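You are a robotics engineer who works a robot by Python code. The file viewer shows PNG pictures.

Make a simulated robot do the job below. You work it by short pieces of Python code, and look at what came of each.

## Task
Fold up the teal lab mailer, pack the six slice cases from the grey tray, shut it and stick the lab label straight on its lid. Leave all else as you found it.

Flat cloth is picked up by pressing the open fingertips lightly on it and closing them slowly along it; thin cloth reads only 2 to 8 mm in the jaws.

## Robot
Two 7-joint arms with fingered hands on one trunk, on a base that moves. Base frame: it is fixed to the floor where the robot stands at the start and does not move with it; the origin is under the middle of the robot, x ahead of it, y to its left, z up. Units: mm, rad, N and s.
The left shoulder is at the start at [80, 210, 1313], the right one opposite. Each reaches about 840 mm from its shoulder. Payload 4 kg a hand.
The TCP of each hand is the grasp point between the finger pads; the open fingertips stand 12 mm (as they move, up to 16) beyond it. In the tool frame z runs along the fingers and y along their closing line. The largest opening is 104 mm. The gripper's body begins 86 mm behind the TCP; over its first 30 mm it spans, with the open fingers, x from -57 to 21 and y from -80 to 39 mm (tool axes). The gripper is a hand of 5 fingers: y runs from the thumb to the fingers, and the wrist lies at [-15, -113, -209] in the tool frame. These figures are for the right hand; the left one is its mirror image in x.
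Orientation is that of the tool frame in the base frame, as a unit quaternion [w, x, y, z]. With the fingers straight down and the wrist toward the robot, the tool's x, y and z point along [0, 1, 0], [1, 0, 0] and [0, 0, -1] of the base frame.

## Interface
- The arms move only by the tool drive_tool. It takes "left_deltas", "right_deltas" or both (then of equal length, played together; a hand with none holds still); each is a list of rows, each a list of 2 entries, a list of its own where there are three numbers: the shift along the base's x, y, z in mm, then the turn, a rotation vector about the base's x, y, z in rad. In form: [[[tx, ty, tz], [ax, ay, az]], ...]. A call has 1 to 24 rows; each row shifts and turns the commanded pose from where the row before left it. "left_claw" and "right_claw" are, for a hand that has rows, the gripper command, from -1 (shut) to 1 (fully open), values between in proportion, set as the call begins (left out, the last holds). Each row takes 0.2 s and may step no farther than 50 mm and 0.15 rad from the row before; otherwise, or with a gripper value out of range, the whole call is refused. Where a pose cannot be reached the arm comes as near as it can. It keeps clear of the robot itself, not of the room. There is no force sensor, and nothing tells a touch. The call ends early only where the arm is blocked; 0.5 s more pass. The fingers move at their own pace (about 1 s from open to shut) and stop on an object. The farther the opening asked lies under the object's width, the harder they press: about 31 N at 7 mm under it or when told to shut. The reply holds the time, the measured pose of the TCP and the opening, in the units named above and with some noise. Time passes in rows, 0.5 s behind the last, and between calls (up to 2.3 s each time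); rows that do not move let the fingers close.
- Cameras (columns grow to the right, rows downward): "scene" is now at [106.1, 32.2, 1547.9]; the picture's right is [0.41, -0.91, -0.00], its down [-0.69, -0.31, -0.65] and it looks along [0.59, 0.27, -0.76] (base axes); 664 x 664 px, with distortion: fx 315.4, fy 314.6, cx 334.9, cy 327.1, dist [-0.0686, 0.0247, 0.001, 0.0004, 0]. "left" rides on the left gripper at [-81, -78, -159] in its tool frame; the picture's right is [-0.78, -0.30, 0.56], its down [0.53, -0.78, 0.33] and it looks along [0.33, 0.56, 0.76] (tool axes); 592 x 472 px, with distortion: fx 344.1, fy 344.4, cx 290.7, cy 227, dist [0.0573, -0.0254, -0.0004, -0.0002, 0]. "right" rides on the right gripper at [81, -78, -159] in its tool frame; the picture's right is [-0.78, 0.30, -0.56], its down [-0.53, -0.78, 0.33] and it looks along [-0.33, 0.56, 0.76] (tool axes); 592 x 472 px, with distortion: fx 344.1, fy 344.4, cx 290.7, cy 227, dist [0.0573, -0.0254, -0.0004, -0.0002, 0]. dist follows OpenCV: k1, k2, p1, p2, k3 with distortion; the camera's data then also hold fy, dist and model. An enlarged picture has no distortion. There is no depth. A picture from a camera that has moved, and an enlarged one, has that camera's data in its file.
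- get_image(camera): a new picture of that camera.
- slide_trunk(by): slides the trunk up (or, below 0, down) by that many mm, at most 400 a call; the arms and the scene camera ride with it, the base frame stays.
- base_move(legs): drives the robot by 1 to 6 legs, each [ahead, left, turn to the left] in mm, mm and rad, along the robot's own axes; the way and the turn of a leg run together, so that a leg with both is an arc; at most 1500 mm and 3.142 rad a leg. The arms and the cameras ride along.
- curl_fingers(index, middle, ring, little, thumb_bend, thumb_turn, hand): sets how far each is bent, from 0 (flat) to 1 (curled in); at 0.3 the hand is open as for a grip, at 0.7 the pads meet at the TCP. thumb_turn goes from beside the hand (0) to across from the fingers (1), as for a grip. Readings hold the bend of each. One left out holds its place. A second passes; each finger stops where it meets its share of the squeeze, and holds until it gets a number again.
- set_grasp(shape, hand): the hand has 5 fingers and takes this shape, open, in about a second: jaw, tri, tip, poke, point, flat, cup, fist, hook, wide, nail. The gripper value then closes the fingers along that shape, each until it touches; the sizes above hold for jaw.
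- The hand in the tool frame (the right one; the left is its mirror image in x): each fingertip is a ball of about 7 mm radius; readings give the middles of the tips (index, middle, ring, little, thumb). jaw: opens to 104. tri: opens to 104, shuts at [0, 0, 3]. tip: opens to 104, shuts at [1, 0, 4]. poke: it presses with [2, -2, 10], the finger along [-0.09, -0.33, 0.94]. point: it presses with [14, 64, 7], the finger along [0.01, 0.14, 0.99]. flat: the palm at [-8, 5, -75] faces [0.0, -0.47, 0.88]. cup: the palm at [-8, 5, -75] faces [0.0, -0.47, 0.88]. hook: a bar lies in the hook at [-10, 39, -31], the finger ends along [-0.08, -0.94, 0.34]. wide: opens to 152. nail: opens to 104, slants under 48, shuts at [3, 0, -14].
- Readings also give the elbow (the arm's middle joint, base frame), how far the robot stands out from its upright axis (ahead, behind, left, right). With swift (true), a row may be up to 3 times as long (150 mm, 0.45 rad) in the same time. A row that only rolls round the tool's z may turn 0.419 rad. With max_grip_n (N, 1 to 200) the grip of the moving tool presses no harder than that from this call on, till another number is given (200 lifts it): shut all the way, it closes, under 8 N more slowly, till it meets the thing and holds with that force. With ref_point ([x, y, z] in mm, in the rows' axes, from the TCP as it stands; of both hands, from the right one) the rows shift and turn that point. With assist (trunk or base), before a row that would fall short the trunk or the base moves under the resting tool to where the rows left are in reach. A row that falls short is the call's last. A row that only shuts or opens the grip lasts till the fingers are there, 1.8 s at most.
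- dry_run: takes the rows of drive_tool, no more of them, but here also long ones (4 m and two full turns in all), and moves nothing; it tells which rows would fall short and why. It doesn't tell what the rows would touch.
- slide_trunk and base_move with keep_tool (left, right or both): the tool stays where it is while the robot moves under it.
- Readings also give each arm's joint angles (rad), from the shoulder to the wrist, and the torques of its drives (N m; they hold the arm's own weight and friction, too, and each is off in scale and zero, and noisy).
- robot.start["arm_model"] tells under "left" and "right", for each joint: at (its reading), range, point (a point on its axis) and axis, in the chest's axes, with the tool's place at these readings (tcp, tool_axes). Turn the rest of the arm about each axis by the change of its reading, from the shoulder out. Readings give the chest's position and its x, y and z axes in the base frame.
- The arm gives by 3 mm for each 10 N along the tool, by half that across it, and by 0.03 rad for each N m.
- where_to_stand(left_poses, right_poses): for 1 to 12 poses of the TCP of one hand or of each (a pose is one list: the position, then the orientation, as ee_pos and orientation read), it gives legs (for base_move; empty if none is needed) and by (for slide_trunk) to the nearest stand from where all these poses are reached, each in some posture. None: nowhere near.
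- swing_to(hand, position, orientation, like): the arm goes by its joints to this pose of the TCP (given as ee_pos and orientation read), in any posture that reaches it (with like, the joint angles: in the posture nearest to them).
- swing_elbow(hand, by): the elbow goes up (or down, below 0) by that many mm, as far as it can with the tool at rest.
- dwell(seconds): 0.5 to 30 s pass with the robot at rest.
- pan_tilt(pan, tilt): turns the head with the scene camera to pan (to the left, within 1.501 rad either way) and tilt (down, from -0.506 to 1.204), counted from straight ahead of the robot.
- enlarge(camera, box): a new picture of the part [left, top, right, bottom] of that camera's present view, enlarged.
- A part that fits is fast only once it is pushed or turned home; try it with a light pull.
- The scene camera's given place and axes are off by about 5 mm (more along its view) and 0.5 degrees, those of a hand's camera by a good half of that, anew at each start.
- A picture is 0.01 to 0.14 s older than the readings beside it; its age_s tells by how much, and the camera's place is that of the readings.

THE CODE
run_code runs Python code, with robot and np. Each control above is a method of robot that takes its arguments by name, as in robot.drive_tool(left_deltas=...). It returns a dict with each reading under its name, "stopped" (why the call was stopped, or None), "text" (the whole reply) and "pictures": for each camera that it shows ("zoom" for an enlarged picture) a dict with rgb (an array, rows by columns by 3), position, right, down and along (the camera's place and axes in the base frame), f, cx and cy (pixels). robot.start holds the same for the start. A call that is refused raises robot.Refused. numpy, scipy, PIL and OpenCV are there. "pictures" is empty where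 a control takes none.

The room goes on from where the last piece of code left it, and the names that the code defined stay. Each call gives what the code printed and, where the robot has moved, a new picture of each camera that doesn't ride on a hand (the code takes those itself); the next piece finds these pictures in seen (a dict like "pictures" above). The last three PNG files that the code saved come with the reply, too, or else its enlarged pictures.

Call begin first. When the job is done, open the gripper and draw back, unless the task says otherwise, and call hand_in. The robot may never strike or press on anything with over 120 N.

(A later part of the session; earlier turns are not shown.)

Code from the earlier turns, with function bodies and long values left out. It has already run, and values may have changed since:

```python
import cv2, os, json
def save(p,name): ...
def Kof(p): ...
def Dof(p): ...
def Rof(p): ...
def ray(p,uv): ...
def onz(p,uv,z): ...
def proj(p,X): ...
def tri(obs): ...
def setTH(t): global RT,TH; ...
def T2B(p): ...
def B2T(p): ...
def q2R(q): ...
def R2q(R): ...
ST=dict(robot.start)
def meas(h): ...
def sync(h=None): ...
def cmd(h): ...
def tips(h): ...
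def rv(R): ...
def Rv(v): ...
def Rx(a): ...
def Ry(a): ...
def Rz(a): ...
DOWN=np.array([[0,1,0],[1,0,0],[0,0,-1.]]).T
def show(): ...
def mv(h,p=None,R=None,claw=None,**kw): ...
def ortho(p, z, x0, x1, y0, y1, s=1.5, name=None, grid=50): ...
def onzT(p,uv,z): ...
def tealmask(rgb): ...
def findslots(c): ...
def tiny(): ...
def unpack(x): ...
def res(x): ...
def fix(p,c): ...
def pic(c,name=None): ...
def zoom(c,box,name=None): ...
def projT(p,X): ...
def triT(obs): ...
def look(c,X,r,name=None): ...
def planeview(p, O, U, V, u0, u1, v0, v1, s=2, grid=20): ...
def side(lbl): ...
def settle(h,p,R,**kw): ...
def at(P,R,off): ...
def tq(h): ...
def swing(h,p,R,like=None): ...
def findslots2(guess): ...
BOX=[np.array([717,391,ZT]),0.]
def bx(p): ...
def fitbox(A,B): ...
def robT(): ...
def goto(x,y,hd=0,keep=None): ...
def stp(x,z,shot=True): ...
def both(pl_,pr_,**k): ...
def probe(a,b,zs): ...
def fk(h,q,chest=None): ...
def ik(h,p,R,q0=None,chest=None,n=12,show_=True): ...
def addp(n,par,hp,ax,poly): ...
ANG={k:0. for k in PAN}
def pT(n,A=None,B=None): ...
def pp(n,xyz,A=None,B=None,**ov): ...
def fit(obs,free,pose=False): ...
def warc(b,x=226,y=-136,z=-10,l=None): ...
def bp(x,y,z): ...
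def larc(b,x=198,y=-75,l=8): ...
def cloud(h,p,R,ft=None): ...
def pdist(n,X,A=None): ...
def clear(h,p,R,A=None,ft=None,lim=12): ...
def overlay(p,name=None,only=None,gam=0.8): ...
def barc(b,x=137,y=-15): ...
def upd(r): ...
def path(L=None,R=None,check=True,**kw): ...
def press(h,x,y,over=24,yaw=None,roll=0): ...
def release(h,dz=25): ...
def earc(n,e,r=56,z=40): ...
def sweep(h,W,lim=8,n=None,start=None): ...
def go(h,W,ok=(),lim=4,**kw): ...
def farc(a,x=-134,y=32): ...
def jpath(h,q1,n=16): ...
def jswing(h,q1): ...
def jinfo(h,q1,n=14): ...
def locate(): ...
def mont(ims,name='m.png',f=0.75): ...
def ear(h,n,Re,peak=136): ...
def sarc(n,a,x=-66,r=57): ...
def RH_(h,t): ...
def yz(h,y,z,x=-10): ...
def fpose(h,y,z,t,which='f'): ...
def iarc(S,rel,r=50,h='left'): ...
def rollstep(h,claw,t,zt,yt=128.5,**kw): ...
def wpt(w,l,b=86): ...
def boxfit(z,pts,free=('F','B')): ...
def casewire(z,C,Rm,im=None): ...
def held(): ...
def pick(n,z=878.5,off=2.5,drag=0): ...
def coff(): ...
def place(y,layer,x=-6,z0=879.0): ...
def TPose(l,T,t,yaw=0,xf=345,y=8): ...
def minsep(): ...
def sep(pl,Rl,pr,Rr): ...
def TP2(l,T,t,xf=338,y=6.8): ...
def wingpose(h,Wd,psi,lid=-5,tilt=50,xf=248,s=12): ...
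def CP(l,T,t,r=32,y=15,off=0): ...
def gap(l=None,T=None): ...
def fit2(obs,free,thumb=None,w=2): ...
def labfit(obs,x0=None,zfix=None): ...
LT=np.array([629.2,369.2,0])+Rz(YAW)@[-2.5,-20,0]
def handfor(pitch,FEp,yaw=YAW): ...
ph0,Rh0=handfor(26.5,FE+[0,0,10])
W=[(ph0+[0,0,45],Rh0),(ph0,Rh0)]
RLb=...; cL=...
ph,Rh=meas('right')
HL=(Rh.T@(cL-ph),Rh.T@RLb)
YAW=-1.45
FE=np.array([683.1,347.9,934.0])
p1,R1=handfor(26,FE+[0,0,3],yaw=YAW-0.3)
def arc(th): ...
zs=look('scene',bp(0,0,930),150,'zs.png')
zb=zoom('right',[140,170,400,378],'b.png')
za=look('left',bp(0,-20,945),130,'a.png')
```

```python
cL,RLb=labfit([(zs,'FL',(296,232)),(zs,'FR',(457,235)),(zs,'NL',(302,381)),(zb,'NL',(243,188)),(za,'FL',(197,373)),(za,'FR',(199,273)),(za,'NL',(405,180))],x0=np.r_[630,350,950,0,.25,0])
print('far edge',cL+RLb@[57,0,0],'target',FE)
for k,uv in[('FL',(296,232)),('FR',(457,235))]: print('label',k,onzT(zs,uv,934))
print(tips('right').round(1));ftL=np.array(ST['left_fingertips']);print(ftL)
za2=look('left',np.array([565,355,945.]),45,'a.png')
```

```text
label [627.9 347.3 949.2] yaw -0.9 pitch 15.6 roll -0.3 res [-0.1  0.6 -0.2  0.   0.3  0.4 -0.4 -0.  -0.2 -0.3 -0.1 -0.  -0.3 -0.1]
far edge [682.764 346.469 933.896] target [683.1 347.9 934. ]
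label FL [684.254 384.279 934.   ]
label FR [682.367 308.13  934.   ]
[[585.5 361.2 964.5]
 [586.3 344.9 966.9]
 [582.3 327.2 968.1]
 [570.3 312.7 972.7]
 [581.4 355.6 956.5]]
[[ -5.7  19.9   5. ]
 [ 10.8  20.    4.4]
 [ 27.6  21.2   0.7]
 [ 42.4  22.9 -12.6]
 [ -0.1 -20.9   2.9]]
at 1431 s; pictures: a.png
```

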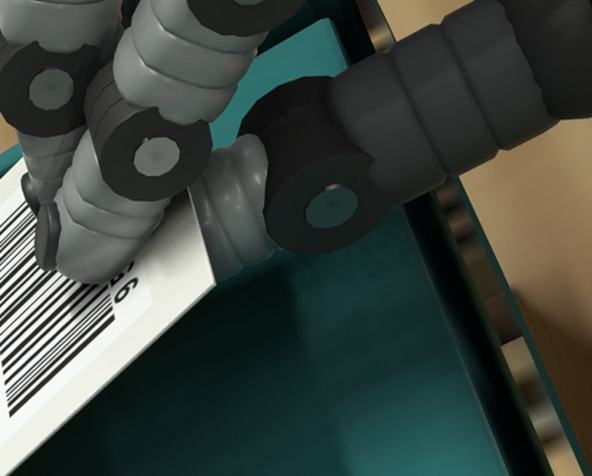

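```python
p,R=cmd('right');mv('right',p+[-0.8,0.5,-5],R,step=3,quiet=True)
RP=Rz(-90+YAW)@Ry(-4)@DOWN
pP=np.array([672.5,346.8,948.0])
print(sep(pP,RP,*cmd('right')));ik('left',pP,RP,n=1)
path(L=[(pP+[0,80,70],RP),(pP+[0,0,25],RP),(pP+[0,0,6],RP)],step=20,quiet=True);settle('left',pP+[0,0,6],RP)
print(tips('left').round(1),tq('left'))
mv('left',pP+[0,0,-4],RP,step=2,quiet=True);show();print(tips('left').round(1),tq('left'))
zs=look('scene',bp(0,0,930),150,'zs.png');za=pic('left','a.png');zb=zoom('right',[140,170,400,378],'b.png')
```

```text
(69, 'i', 'm')
left cost 2.28 err 0.2 [-0.2   1.3  -1.26  0.19  1.95 -1.18 -1.44] elbow [ 424.  601. 1206.]
[[667.  328.7 951.6]
 [683.5 328.2 952.2]
 [700.3 326.9 955.9]
 [715.1 325.7 969.3]
 [673.7 369.4 950.9]] [-0.21 16.35  2.39  1.63  0.77  0.2   0.18]
left pos [672.8 346.8 950.6] err [ 0.3 -0.   6.6] rot err [ 0.008 -0.003  0.002] w 26.6 q [-0.18  1.32 -1.48  0.22  2.14 -1.15 -1.43]
right pos [579.1 355.6 958.6] err [-2.4 -1.8 -0.2] rot err [ 0.001 -0.001 -0.002] w 0.0 q [ 1.42 -0.67 -0.93  1.35 -0.95  0.92  0.22]
[[666.7 326.7 946.8]
 [683.2 326.3 947.5]
 [699.9 324.9 951.3]
 [714.7 323.7 964.7]
 [673.2 367.4 946.4]] [-2.25  9.1   0.33  0.9  -0.06  0.24 -0.03]
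at 1439 s; pictures: scene, zs.png, a.png, b.png
```

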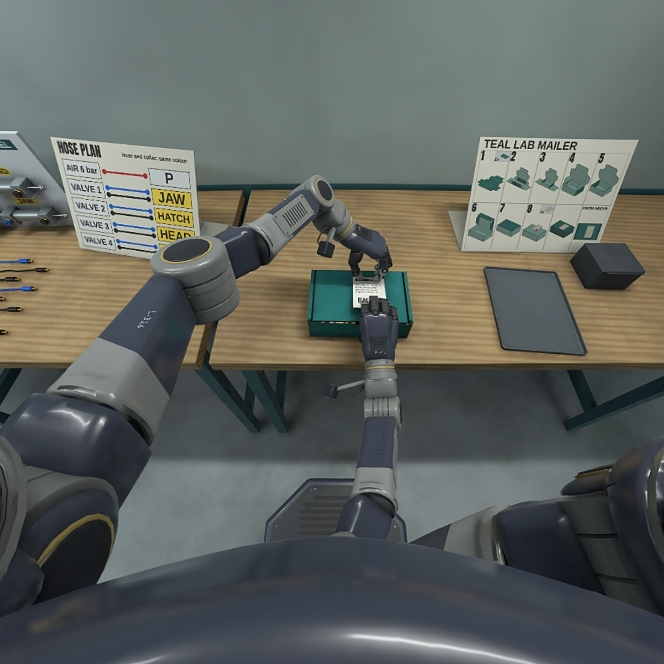

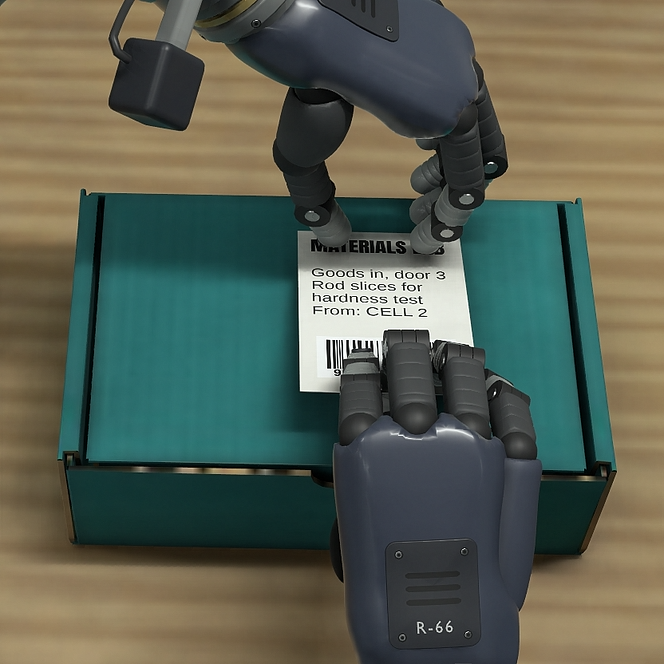

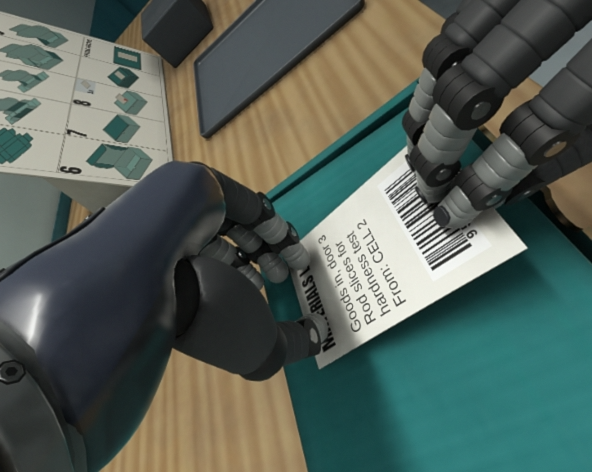

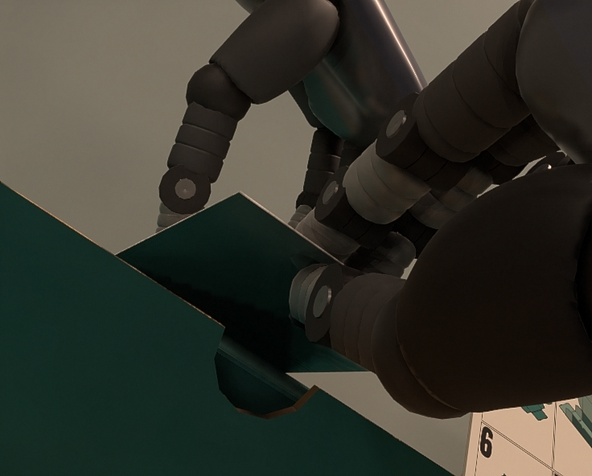

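```python
print(ST['right_bend'])
r=upd(robot.curl_fingers(index=0.45,middle=0.45,ring=0.45,little=0.45,hand='right'));print(r['stopped'],tips('right').round(1))
a1=pic('left')
p,R=cmd('right')
path(R=[(p+[-8,0,0],R),(p+[-24,0,1],R),(p+[-45,0,12],R)],step=3,quiet=True);show()
zs=look('scene',bp(0,0,930),150,'zs.png');a2=pic('left');mont([a1['rgb'],a2['rgb']]);print(tips('left').round(1))
```

```text
[0.7, 0.71, 0.71, 0.72, 0.7, 1.0]
None [[588.4 359.7 967.2]
 [588.9 347.3 974.2]
 [588.9 328.  976.9]
 [579.5 310.5 986.7]
 [579.3 353.7 947.5]]
left pos [672.1 345.8 948.5] err [-0.4 -1.   4.5] rot err [0.005 0.    0.002] w 24.8 q [-0.17  1.31 -1.48  0.23  2.14 -1.15 -1.43]
right pos [535.2 355.1 973.3] err [-1.2 -2.3  2.5] rot err [ 0.001  0.002 -0.001] w 31.3 q [ 1.22 -0.76 -0.75  1.5  -0.96  0.95  0.25]
[[665.9 325.7 944.8]
 [682.4 325.3 945.4]
 [699.2 323.9 949.2]
 [714.  322.7 962.6]
 [672.5 366.4 944.2]]
at 1444 s; pictures: scene, zs.png, m.png
```

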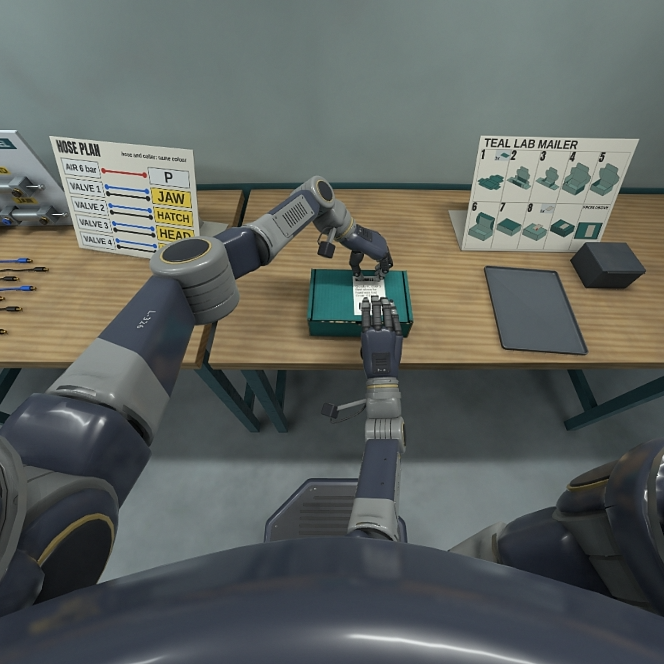

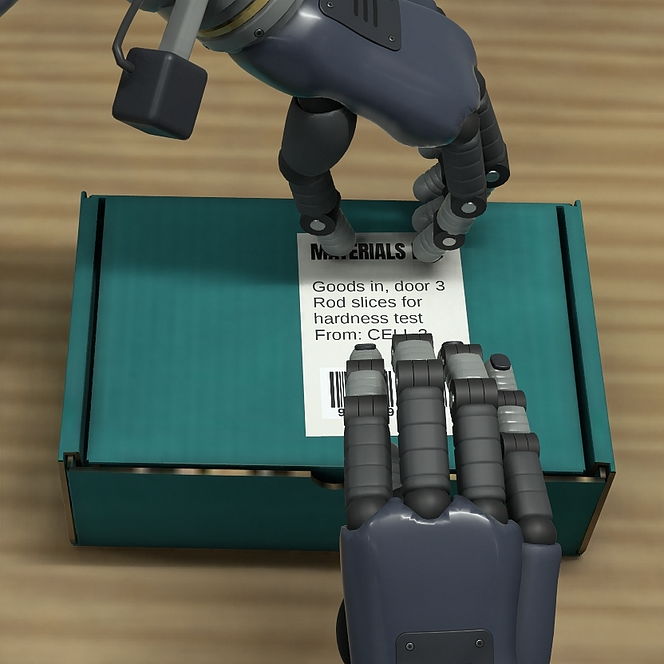

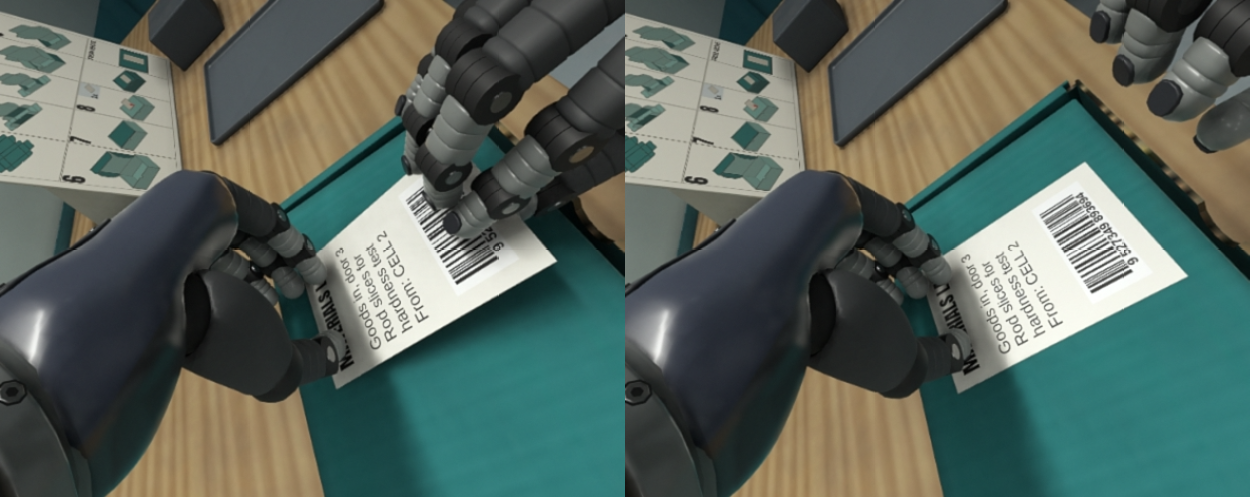

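```python
path(R=[(np.array([525,330,1010.]),Ry(-62)@DOWN),(np.array([560,170,1030.]),Rz(10)@Ry(-50)@DOWN)],step=20,quiet=True);show()
zs=look('scene',bp(0,0,930),140,'zs.png')
```

```text
left pos [672.1 345.3 948.3] err [-0.4 -1.5  4.3] rot err [ 0.007 -0.    -0.   ] w 25.6 q [-0.17  1.31 -1.48  0.23  2.14 -1.15 -1.43]
right pos [ 558.2  170.1 1029.3] err [-1.8  0.1 -0.7] rot err [0.004 0.001 0.002] w 32.4 q [ 1.3  -0.25 -0.68  1.94 -1.94  0.87  1.85]
at 1448 s; pictures: scene, zs.png
```

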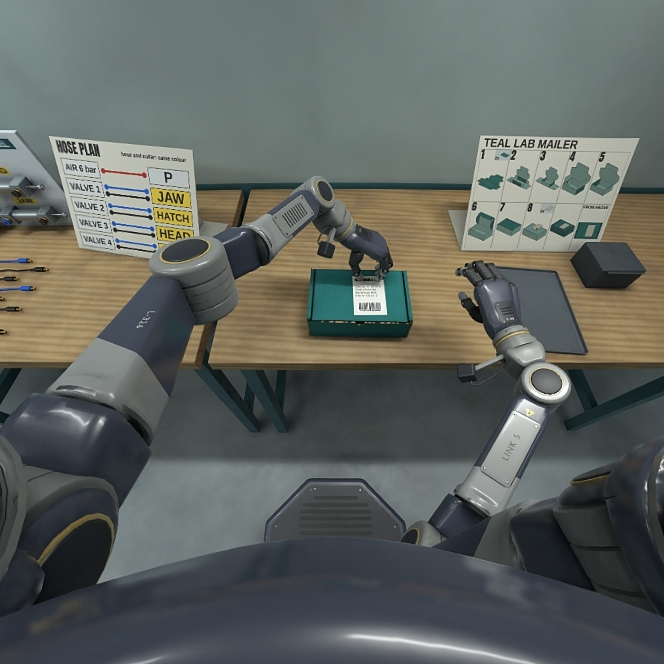

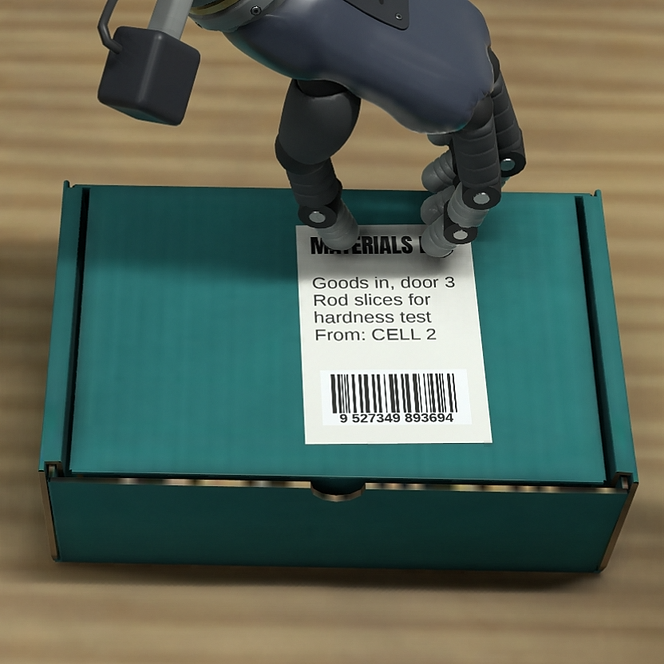

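```python
def labrel(lid,lab):
    H=cv2.getPerspectiveTransform(np.float32(lid),np.float32([[74.5,108],[74.5,-108],[-74.5,-108],[-74.5,108]]))
    P={k:cv2.perspectiveTransform(np.float32([[v]]),H)[0,0] for k,v in lab.items()}
    for k in P:print(k,P[k].round(1))
    for a_,b_,ax in[('NL','FL',0),('NR','FR',0),('NR','NL',1),('FR','FL',1)]:
        if a_ in P and b_ in P:
            d=P[b_]-P[a_];print(a_,b_,'len %.1f yaw %.2f'%(np.linalg.norm(d),np.degrees(np.arctan2(d[1],d[0]))-90*ax))
labrel([(90,186),(575,196),(604,483),(71,472)],dict(FL=(296,225.5),NL=(305,443.5),NR=(492,442.5)))
```

```text
FL [54.6 16.3]
NL [-58.6  13.1]
NR [-56.2 -63.6]
NL FL len 113.2 yaw 1.65
NR NL len 76.8 yaw 1.76
at 1448 s; pictures: none, as the robot has not moved
```

```python
p,R=cmd('left')
mv('left',p+[0,1.5,0],Rz(-3)@R,step=1,quiet=True);show()
zs=look('scene',bp(0,0,930),140,'zs.png');print(tips('left').round(1))
```

```text
left pos [671.9 345.6 947.2] err [-0.6 -2.7  3.2] rot err [ 0.006 -0.006 -0.001] w 27.3 q [-0.23  1.32 -1.45  0.11  2.15 -1.21 -1.52]
right pos [ 558.1  170.  1029.3] err [-1.9 -0.  -0.7] rot err [ 0.003  0.    -0.001] w 32.4 q [ 1.3  -0.25 -0.68  1.94 -1.94  0.87  1.85]
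[[664.7 325.9 943.4]
 [681.1 324.6 944.1]
 [697.8 322.3 948. ]
 [712.4 320.3 961.5]
 [672.5 365.9 942.8]]
at 1448 s; pictures: scene, zs.png
```

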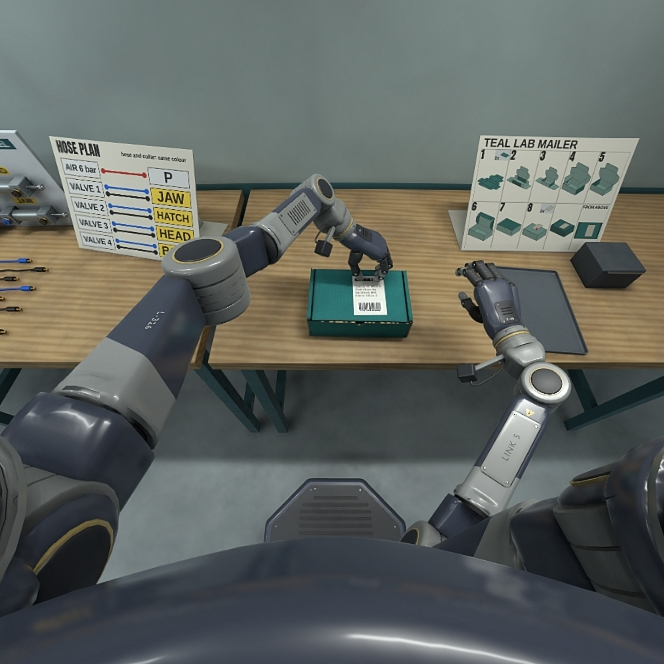

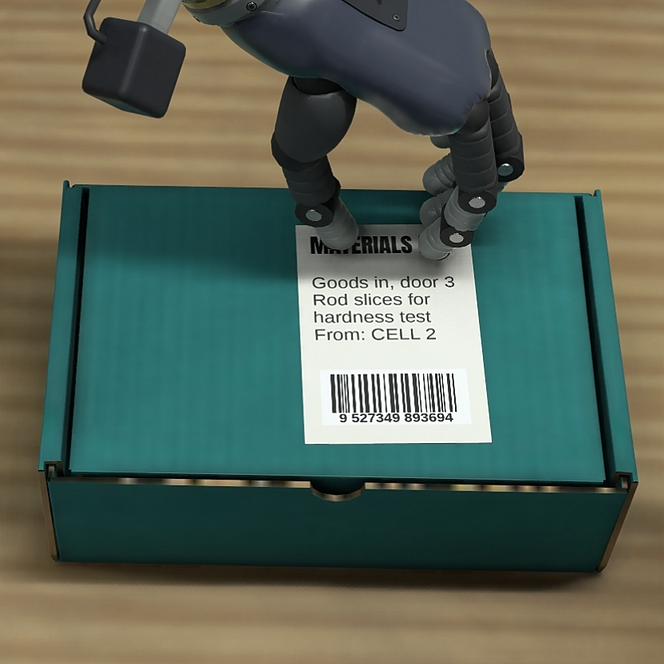

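```python
def zs_(X): return 936+(X-670)*0.03
def dab(X,Y,over=5.5,R=RP):
    z=zs_(X)+11
    path(L=[(np.array([X,Y,z+7]),R),(np.array([X,Y,z+2]),R)],step=15,quiet=True)
    mv('left',np.array([X,Y,z-over]),R,step=3,quiet=True);upd(robot.dwell(seconds=0.8))
    print(X,Y,'err',(meas('left')[0]-cmd('left')[0]).round(1),tips('left')[[0,1,4]].round().tolist())
    mv('left',np.array([X,Y,z+8]),R,step=7,quiet=True)
p,R=cmd('left');mv('left',p+[-2,0,14],RP,step=6,quiet=True)
mv('left',*cmd('left'),claw=-0.25,quiet=True)
for X in(668,640,612,584): dab(X,346.5)
zs=look('scene',bp(0,0,930),140,'zs.png')
```

```text
668 346.5 err [-0.7 -1.4  5.5] [[660.0, 319.0, 944.0], [678.0, 319.0, 944.0], [669.0, 373.0, 942.0]]
640 346.5 err [-0.2 -0.1  5. ] [[633.0, 320.0, 943.0], [651.0, 320.0, 943.0], [641.0, 374.0, 941.0]]
612 346.5 err [-0.6  0.2  5.7] [[605.0, 320.0, 943.0], [622.0, 320.0, 943.0], [612.0, 374.0, 941.0]]
584 346.5 err [ 0.3 -0.5  4.3] [[577.0, 319.0, 941.0], [595.0, 320.0, 941.0], [585.0, 373.0, 938.0]]
at 1465 s; pictures: scene, zs.png
```

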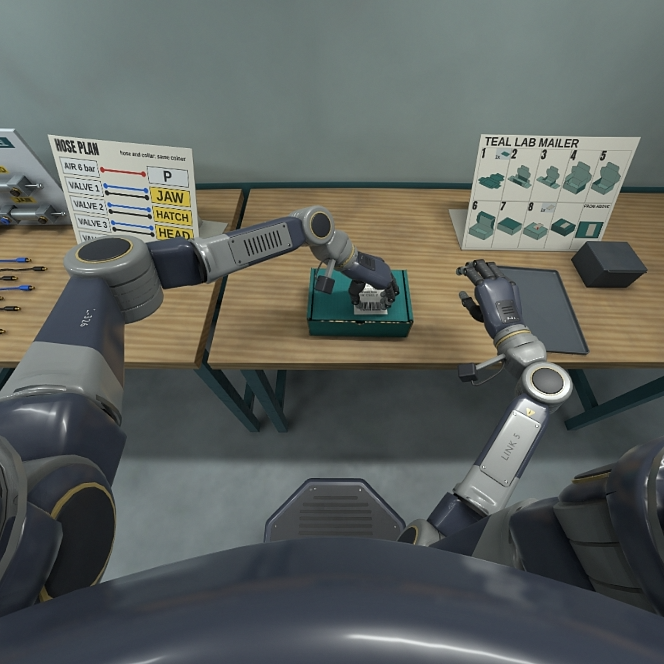

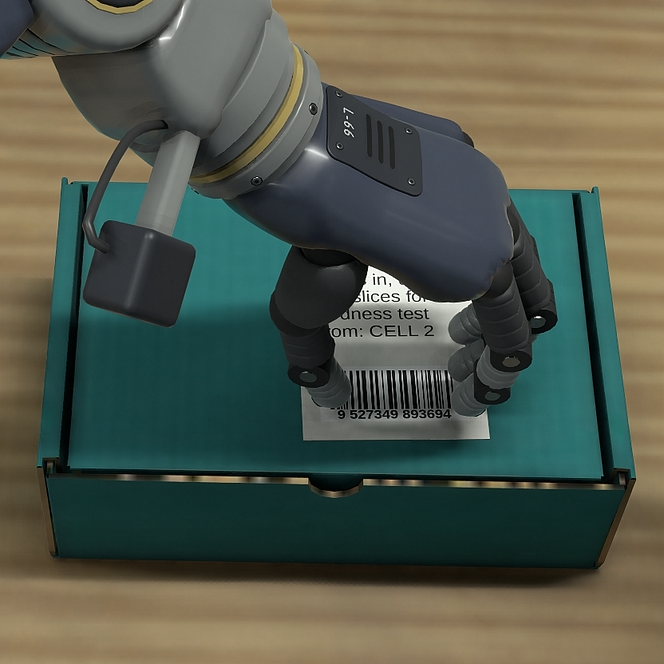

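```python
mv('left',*cmd('left'),claw=-0.85,quiet=True)
for X in(584,606,628,650,670): dab(X,346.5,over=6)
path(L=[(np.array([650,380,1010.]),RP),(np.array([600,600,1010.]),Rz(-75)@Ry(-35)@DOWN)],step=25,quiet=True)
zs=look('scene',bp(0,0,930),140,'zs.png');za=look('left',bp(0,-20,935),110,'a.png');zb=look('right',bp(0,-20,935),120,'b.png')
```

```text
584 346.5 err [-0.1 -0.8  5.7] [[578.0, 335.0, 941.0], [595.0, 334.0, 940.0], [583.0, 357.0, 940.0]]
606 346.5 err [-0.9 -0.7  6.4] [[599.0, 335.0, 942.0], [616.0, 334.0, 942.0], [605.0, 357.0, 942.0]]
628 346.5 err [ 0.2 -0.9  5.4] [[622.0, 334.0, 942.0], [639.0, 334.0, 941.0], [628.0, 357.0, 942.0]]
650 346.5 err [-0.8 -0.8  5.6] [[643.0, 335.0, 943.0], [660.0, 334.0, 942.0], [649.0, 357.0, 942.0]]
670 346.5 err [ 0.3 -0.9  4.8] [[664.0, 334.0, 942.0], [681.0, 334.0, 942.0], [671.0, 359.0, 942.0]]
at 1487 s; pictures: scene, zs.png, a.png, b.png
```

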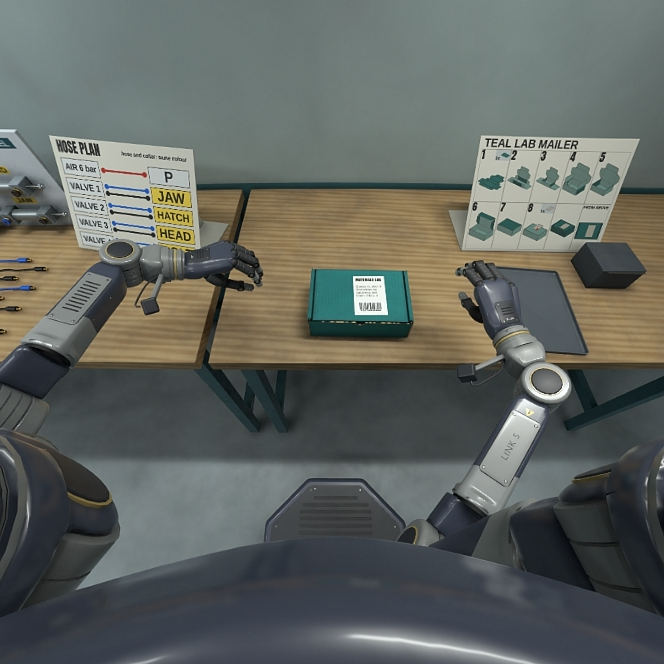

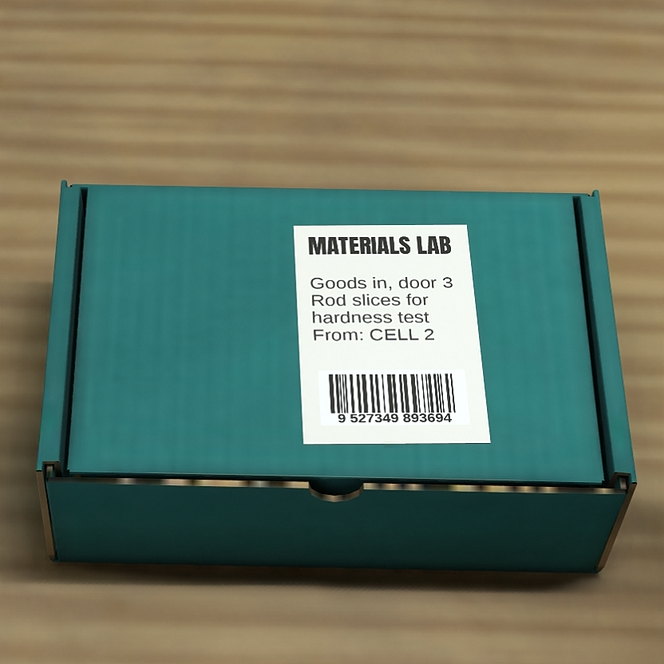

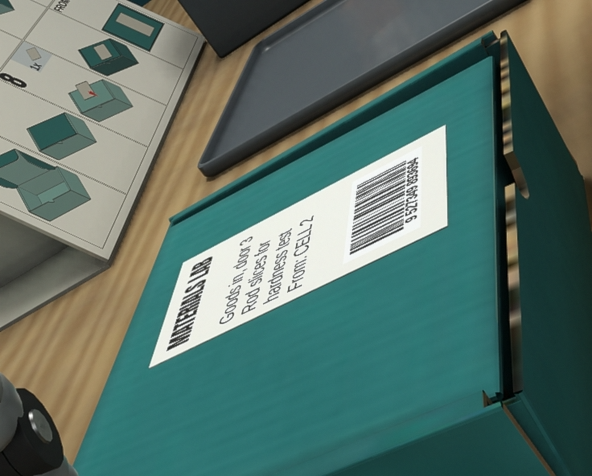

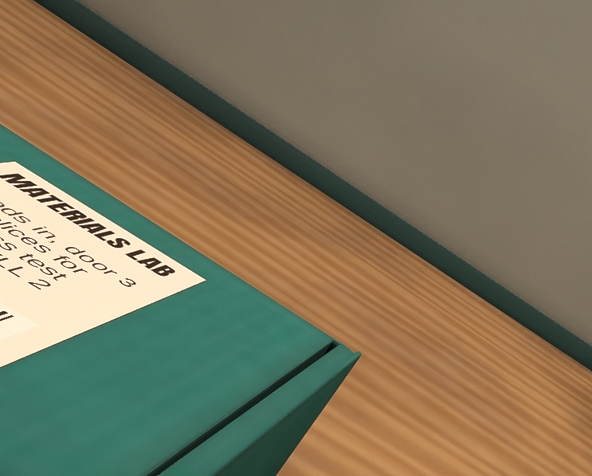

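```python
labrel([(88,185),(573,195.5),(603,482.5),(69,472)],dict(FL=(293.5,225),FR=(467,225),NL=(303,443.5),NR=(490.5,443)))
X,Y=586,344;z=zs_(X)+11
path(L=[(np.array([X,420,1000.]),RP),(np.array([X,Y,z+15]),RP),(np.array([X,Y,z+3]),RP)],step=20,quiet=True)
mv('left',np.array([X,Y,z-3.5]),RP,step=3,quiet=True);t0=tips('left')[[0,4]]
mv('left',np.array([X,Y+8,z-3.5]),RP,step=2,quiet=True);print((tips('left')[[0,4]]-t0).round(1),(meas('left')[0]-cmd('left')[0]).round(1))
path(L=[(np.array([X,Y+7,z+12]),RP),(np.array([X,380,1010.]),RP),(np.array([560,640,1060.]),Rz(-65)@Ry(-35)@DOWN)],step=15,quiet=True)
zs=look('scene',bp(0,0,930),140,'zs.png')
```

```text
FL [54.4 16.8]
FR [ 56.5 -59.7]
NL [-58.7  13.4]
NR [-56.7 -63.4]
NL FL len 113.2 yaw 1.68
NR FR len 113.2 yaw 1.87
NR NL len 76.9 yaw 1.52
FR FL len 76.5 yaw 1.56
[[ 2.1  4.3 -1.9]
 [ 2.   1.9 -0.9]] [-0.3 -4.3  1.3]
at 1500 s; pictures: scene, zs.png
```

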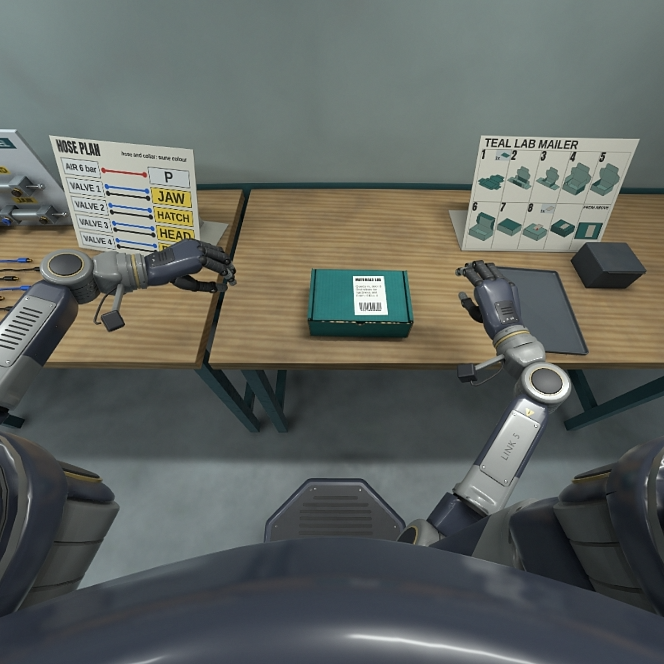

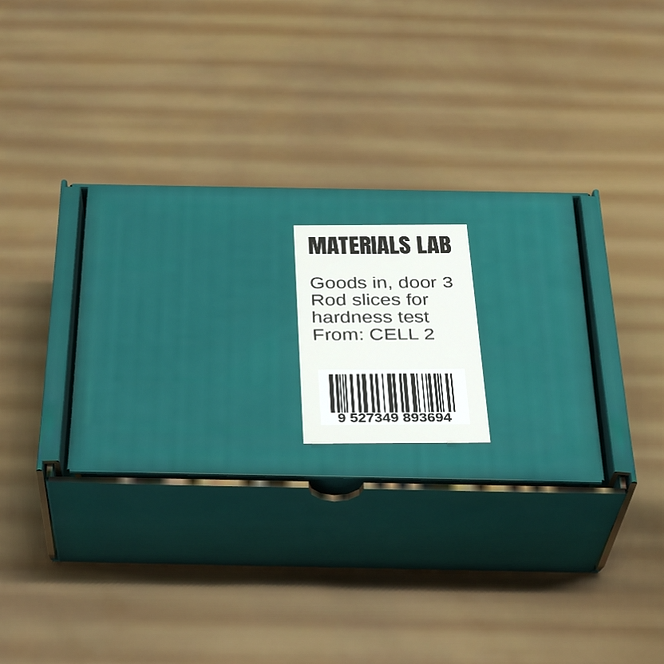

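```python
X,Y=612,346;z=zs_(X)+11
path(L=[(np.array([X,420,1000.]),RP),(np.array([X,Y,z+15]),RP),(np.array([X,Y,z+3]),RP)],step=20,quiet=True)
mv('left',np.array([X,Y,z-4.5]),RP,step=3,quiet=True);t0=tips('left')[[0,4]]
mv('left',np.array([X+20,Y,z-4]),RP,step=3,quiet=True);print((tips('left')[[0,4]]-t0).round(1),(meas('left')[0]-cmd('left')[0]).round(1))
path(L=[(np.array([X+19,Y,z+12]),RP),(np.array([X,380,1010.]),RP),(np.array([560,640,1060.]),Rz(-65)@Ry(-35)@DOWN)],step=15,quiet=True)
zs=look('scene',bp(0,0,930),140,'zs.png')
```

```text
[[16.3 -2.2  1. ]
 [18.8 -2.3  1.7]] [-5.2 -2.6  3.3]
at 1513 s; pictures: scene, zs.png
```

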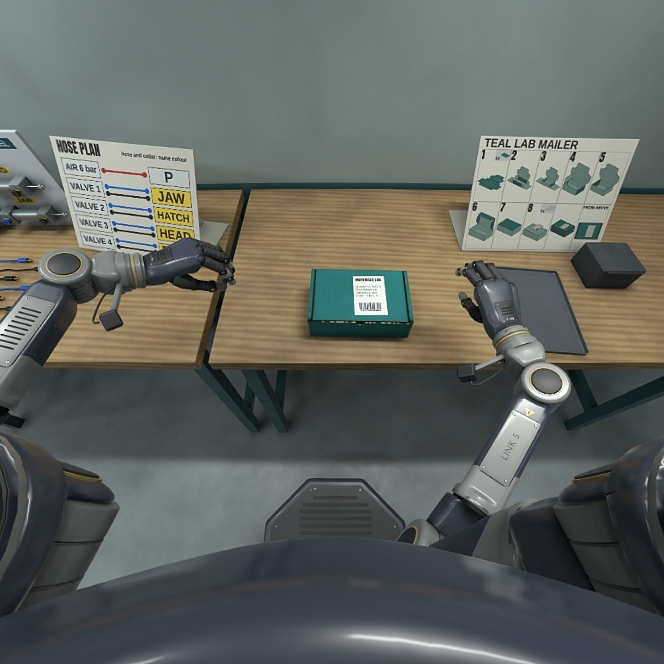

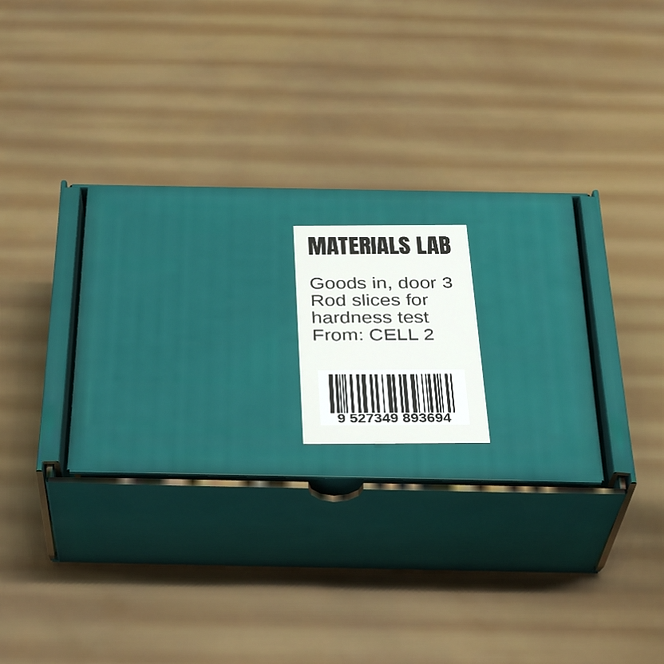

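```python
path(L=[(np.array([582,420,1000.]),RP),(np.array([582,345.5,zs_(582)+30]),RP)],step=20,quiet=True)
for c in(-0.85,-0.5,-0.15):
    z0=zs_(582)+11;z1=zs_(672)+11
    mv('left',np.array([582,345,z0+10]),RP,claw=c,step=15,quiet=True)
    path(L=[(np.array([582,345,z0+2]),RP),(np.array([582,345,z0-5]),RP)],step=3,quiet=True)
    mv('left',np.array([676,347,z1-5]),RP,step=7,quiet=True);print(tips('left')[[0,1,4]].round().tolist(),(meas('left')[0]-cmd('left')[0]).round(1))
    mv('left',np.array([672,347,z1+12]),RP,step=6,quiet=True)
path(L=[(np.array([640,380,1010.]),RP),(np.array([540,640,1080.]),Rz(-60)@Ry(-35)@DOWN)],step=20,quiet=True)
zs=look('scene',bp(0,0,930),140,'zs.png')
```

```text
[[664.0, 332.0, 943.0], [682.0, 331.0, 943.0], [670.0, 355.0, 943.0]] [-5.5 -3.7  4.4]
[[663.0, 324.0, 943.0], [681.0, 324.0, 944.0], [671.0, 365.0, 943.0]] [-6.1 -2.7  4.8]
[[662.0, 314.0, 945.0], [679.0, 314.0, 944.0], [669.0, 374.0, 941.0]] [-7.4 -4.1  4.1]
at 1544 s; pictures: scene, zs.png
```

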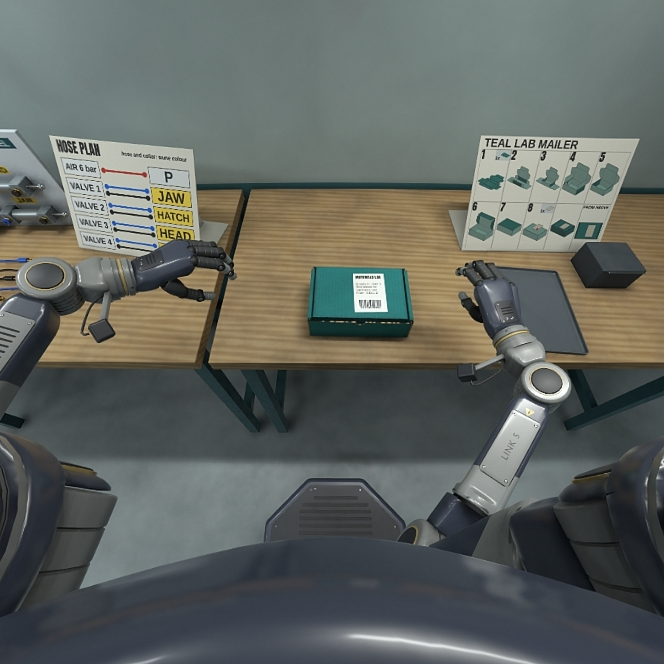

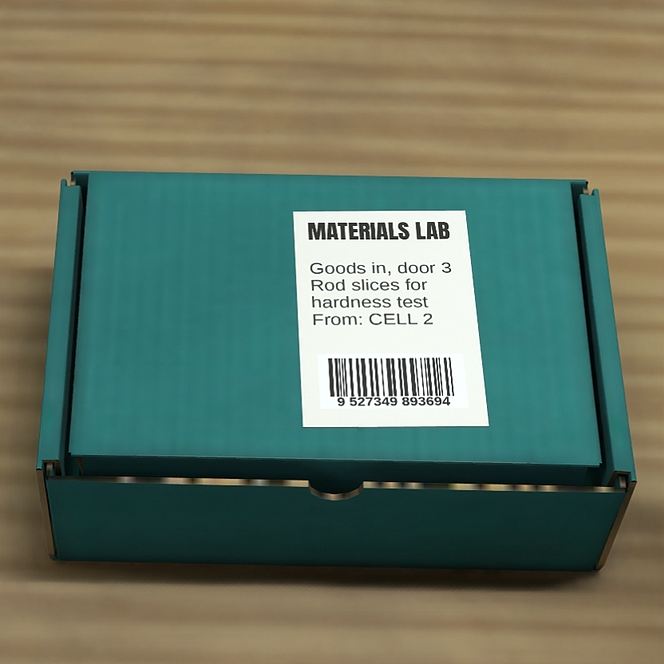

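```python
mv('right',np.array([520,150,1030.]),Rz(35)@Ry(-35)@DOWN,claw=-1,max_grip_n=200,quiet=True)
goto(115,430)
mv('left',np.array([680,620,960.]),Rz(-92)@Ry(-30)@DOWN,claw=0.3,quiet=True);show()
zs=look('scene',bp(0,0,930),150,'zs.png');za=look('left',bp(0,60,910),140,'a.png');zb=look('right',bp(0,-60,910),140,'b.png')
```

```text
robot (array([112.329, 430.544]), 0.0010000000000000009) [534.0, 270.0, 545.0, 472.0]
left pos [678.9 618.3 960.3] err [-1.1 -1.7  0.3] rot err [-0.006 -0.001 -0.002] w 68.3 q [ 0.59  1.14 -1.37  0.47  2.35 -1.59 -1.9 ]
right pos [ 575.9  153.4 1031.2] err [-0.4 -2.5  0.6] rot err [-0.     0.003  0.   ] w 0.1 q [ 1.34  0.2  -0.65  1.84 -1.85  1.43  2.07]
at 1549 s; pictures: scene, zs.png, a.png, b.png
```

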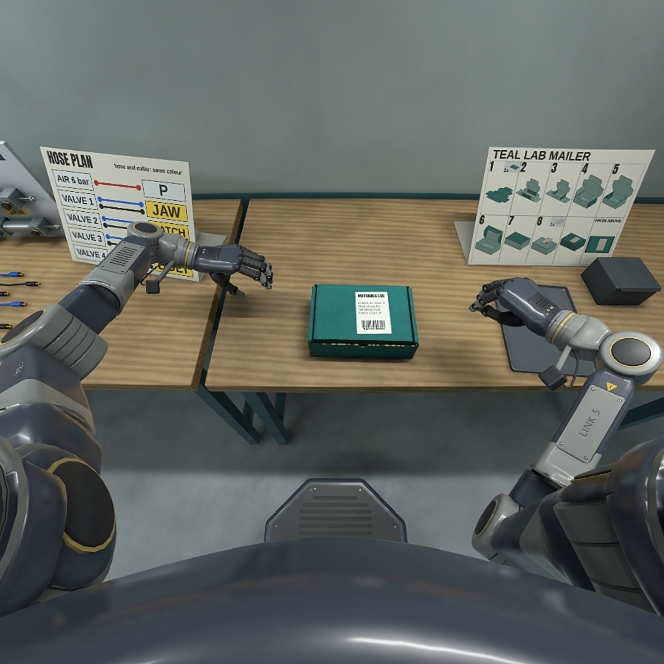

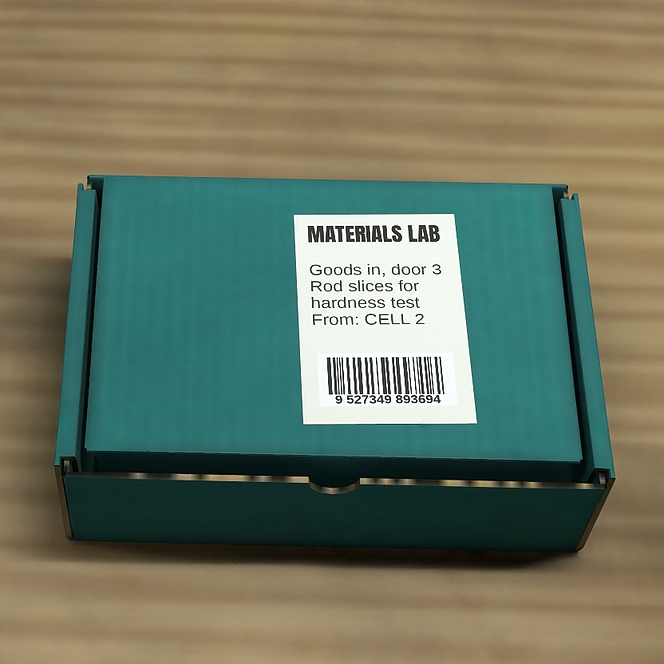

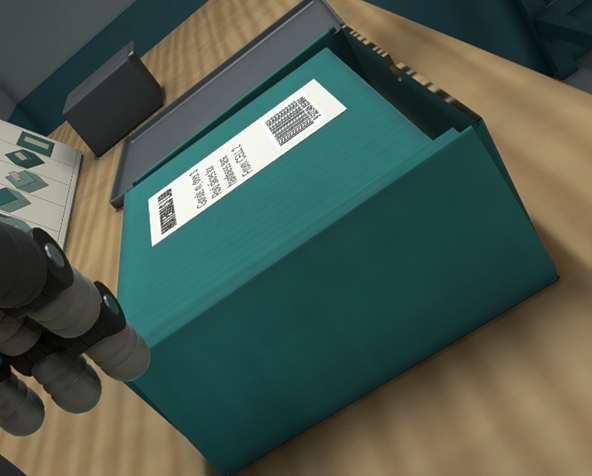

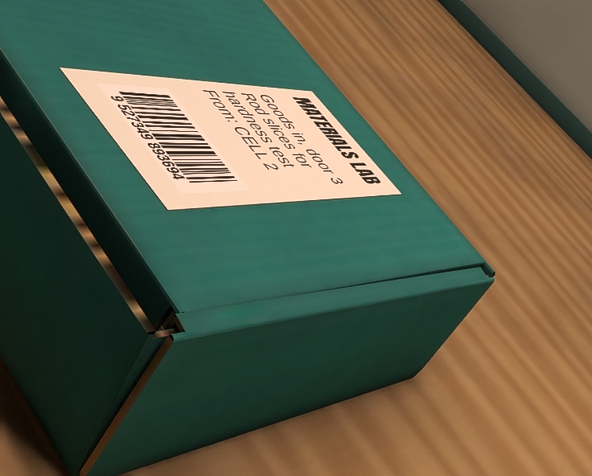

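```python
BOX[1]=-1.45
obs=[(zs,'B',2,(89,177)),(zs,'B',1,(567,186)),(zs,'F',2,(66,472)),(zs,'F',1,(603,486)),(zs,'F',3,(72,539)),(zs,'F',0,(578,548)),(zs,'lid',2,(86,448)),(zs,'lid',1,(581,460)),(zb,'B',1,(494,273)),(zb,'F',1,(152,335)),(zb,'B',0,(414,377)),(zb,'lid',1,(177,312)),(za,'F',2,(482,121)),(za,'F',3,(557,277))]
ANG.update(B=82,lid=99,F=85)
fit(obs,['F','B','lid'],pose=True)
ftL=np.array(ST['left_fingertips']);ftR=np.array(ST['right_fingertips']);print(ftL,ftR)
ux=Rz(BOX[1])[:,0]
RB=Rz(-90+BOX[1]+2.5)@Ry(-5)@DOWN;pB=bp(105,15,925)
for k in range(3):
    X,r,nm=cloud('left',pB,RB);d=pdist('B',X,ANG)-r;pB=pB-ux*(d.min()-2.5)
RF=Rz(BOX[1])@Ry(-55)@DOWN;pF=bp(-105,24,915)
for k in range(3):
    X,r,nm=cloud('right',pF,RF);d=pdist('F',X,ANG)-r;pF=pF+ux*(d.min()-2.5)
print(pB,clear('left',pB,RB,lim=12),pF,clear('right',pF,RF,lim=12))
WB=[(pB+[15,190,50],Rz(-88)@Ry(-15)@DOWN),(pB+[10,0,45],RB),(pB+[8,0,0],RB)]
WF=[(pF+[-35,-120,70],Rz(15)@Ry(-45)@DOWN),(pF+[-25,0,15],RF),(pF+[-8,0,0],RF)]
print(sweep('left',WB,lim=12),sweep('right',WF,lim=12))
r=path(L=WB,dry=True,check=False,step=40);r=path(R=WF,dry=True,check=False,step=40)
```

```text
{'F': np.float64(85.6), 'B': np.float64(86.0), 'lid': np.float64(95.7)} [629.8 369.6 863.8] -1.5 res [-0.9  0.7  0.8  1.2 -1.4  0.9  1.6  0.5  1.1 -0.3 -3.   1.3 -0.8  0.5  0.5  0.5  0.3  1.  -0.  -0.7 -1.9 -2.3  2.2  0.9 -1.6 -0.6 -2.4 -1.4]
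[[ -6.2  41.    3.8]
 [ 10.7  40.9   4.1]
 [ 28.3  40.6   0.1]
 [ 42.7  43.2 -13.4]
 [  0.1 -42.2   2.8]] [[  6.1   2.6   3.9]
 [-12.7   0.9   2.3]
 [-28.6   4.5  -0.2]
 [-43.1   5.8 -12.4]
 [ -1.7   3.3  -0.7]]
[727.463 382.036 925.   ] {'B:i': 3, 'B:t': 4, 'lid:i': 3, 'lid:t': 4} [533.829 396.058 915.   ] {'F:i': 3, 'F:m': 4, 'F:r': 4, 'F:t': 6}
{'B:i': 10, 'lid:i': 10, 'B:t': 12, 'lid:t': 12} {'F:i': 10, 'F:m': 12}
10 every row is in reach
left fingertips at the last pose, as now bent (base frame): [[539.0, 597.0, 925.0], [555.0, 604.0, 925.0], [570.0, 611.0, 929.0], [584.0, 616.0, 942.0], [511.0, 675.0, 918.0]]
9 right hand would fall short: row 8 (row 8: the arm would meet the robot's body; short by 16.0 mm and 0.035 rad; another posture of the arm reaches the last pose; with assist the robot looks for a place from which the rows are in reach)
right fingertips at the last pose, as now bent (base frame): [[332.0, 576.0, 915.0], [337.0, 556.0, 914.0], [342.0, 542.0, 918.0], [339.0, 525.0, 926.0], [331.0, 566.0, 918.0]]
at 1549 s; pictures: scene
```

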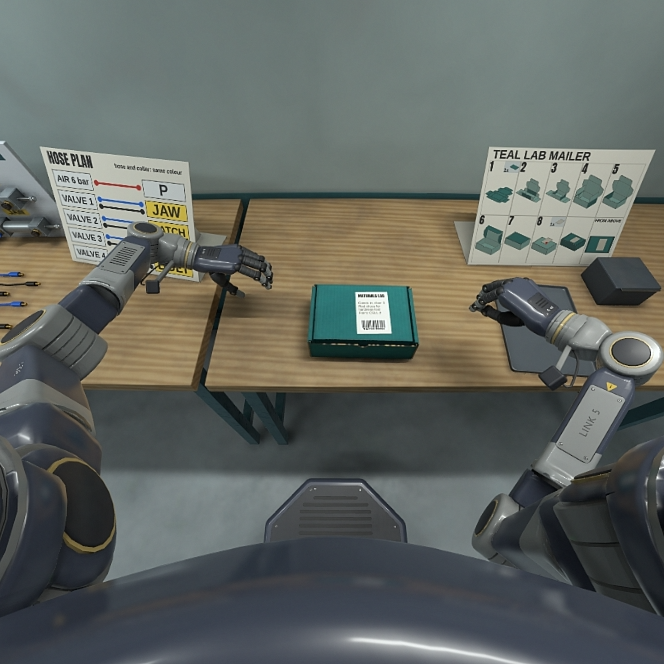

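```python
for yaw,t in[(25,45),(35,45),(20,35),(35,30),(50,40)]:
    RF=Rz(BOX[1]+yaw)@Ry(-t)@DOWN;pF=bp(-105,18,916)
    for k in range(4):
        X,r,nm=cloud('right',pF,RF);d=pdist('F',X,ANG)-r;pF=pF+ux*(d.min()-2.5)
    WF=[(pF+[-35,-120,70],Rz(35)@Ry(-40)@DOWN),(pF+[-25,0,15],RF),(pF+[-8,0,0],RF),(pF+[8,0,0],RF)]
    print(yaw,t,pF.round(),clear('right',pF,RF,lim=12));r=path(R=WF,dry=True,check=False,step=40)
```

```text
25 45 [521. 390. 916.] {'F:m': 9, 'F:r': 2, 'F:l': 4}
10 every row is in reach
right fingertips at the last pose, as now bent (base frame): [[333.0, 572.0, 915.0], [346.0, 557.0, 914.0], [357.0, 546.0, 919.0], [363.0, 531.0, 928.0], [337.0, 563.0, 919.0]]
35 45 [516. 391. 916.] {'F:r': 4, 'F:l': 2}
10 every row is in reach
right fingertips at the last pose, as now bent (base frame): [[327.0, 569.0, 915.0], [342.0, 557.0, 914.0], [355.0, 548.0, 919.0], [363.0, 534.0, 928.0], [332.0, 561.0, 919.0]]
20 35 [520. 390. 916.] {'F:m': 7, 'F:r': 2, 'F:l': 6}
10 every row is in reach
right fingertips at the last pose, as now bent (base frame): [[333.0, 571.0, 914.0], [344.0, 555.0, 914.0], [355.0, 544.0, 918.0], [361.0, 530.0, 929.0], [337.0, 563.0, 918.0]]
35 30 [512. 391. 916.] {'F:m': 12, 'F:r': 4, 'F:l': 2}
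10 every row is in reach
right fingertips at the last pose, as now bent (base frame): [[323.0, 568.0, 914.0], [338.0, 555.0, 914.0], [352.0, 547.0, 918.0], [362.0, 535.0, 929.0], [329.0, 560.0, 918.0]]
50 40 [506. 391. 916.] {'F:r': 8, 'F:l': 2}
11 every row is in reach
right fingertips at the last pose, as now bent (base frame): [[315.0, 564.0, 915.0], [333.0, 556.0, 914.0], [348.0, 552.0, 918.0], [360.0, 541.0, 929.0], [323.0, 558.0, 918.0]]
at 1549 s; pictures: scene
```

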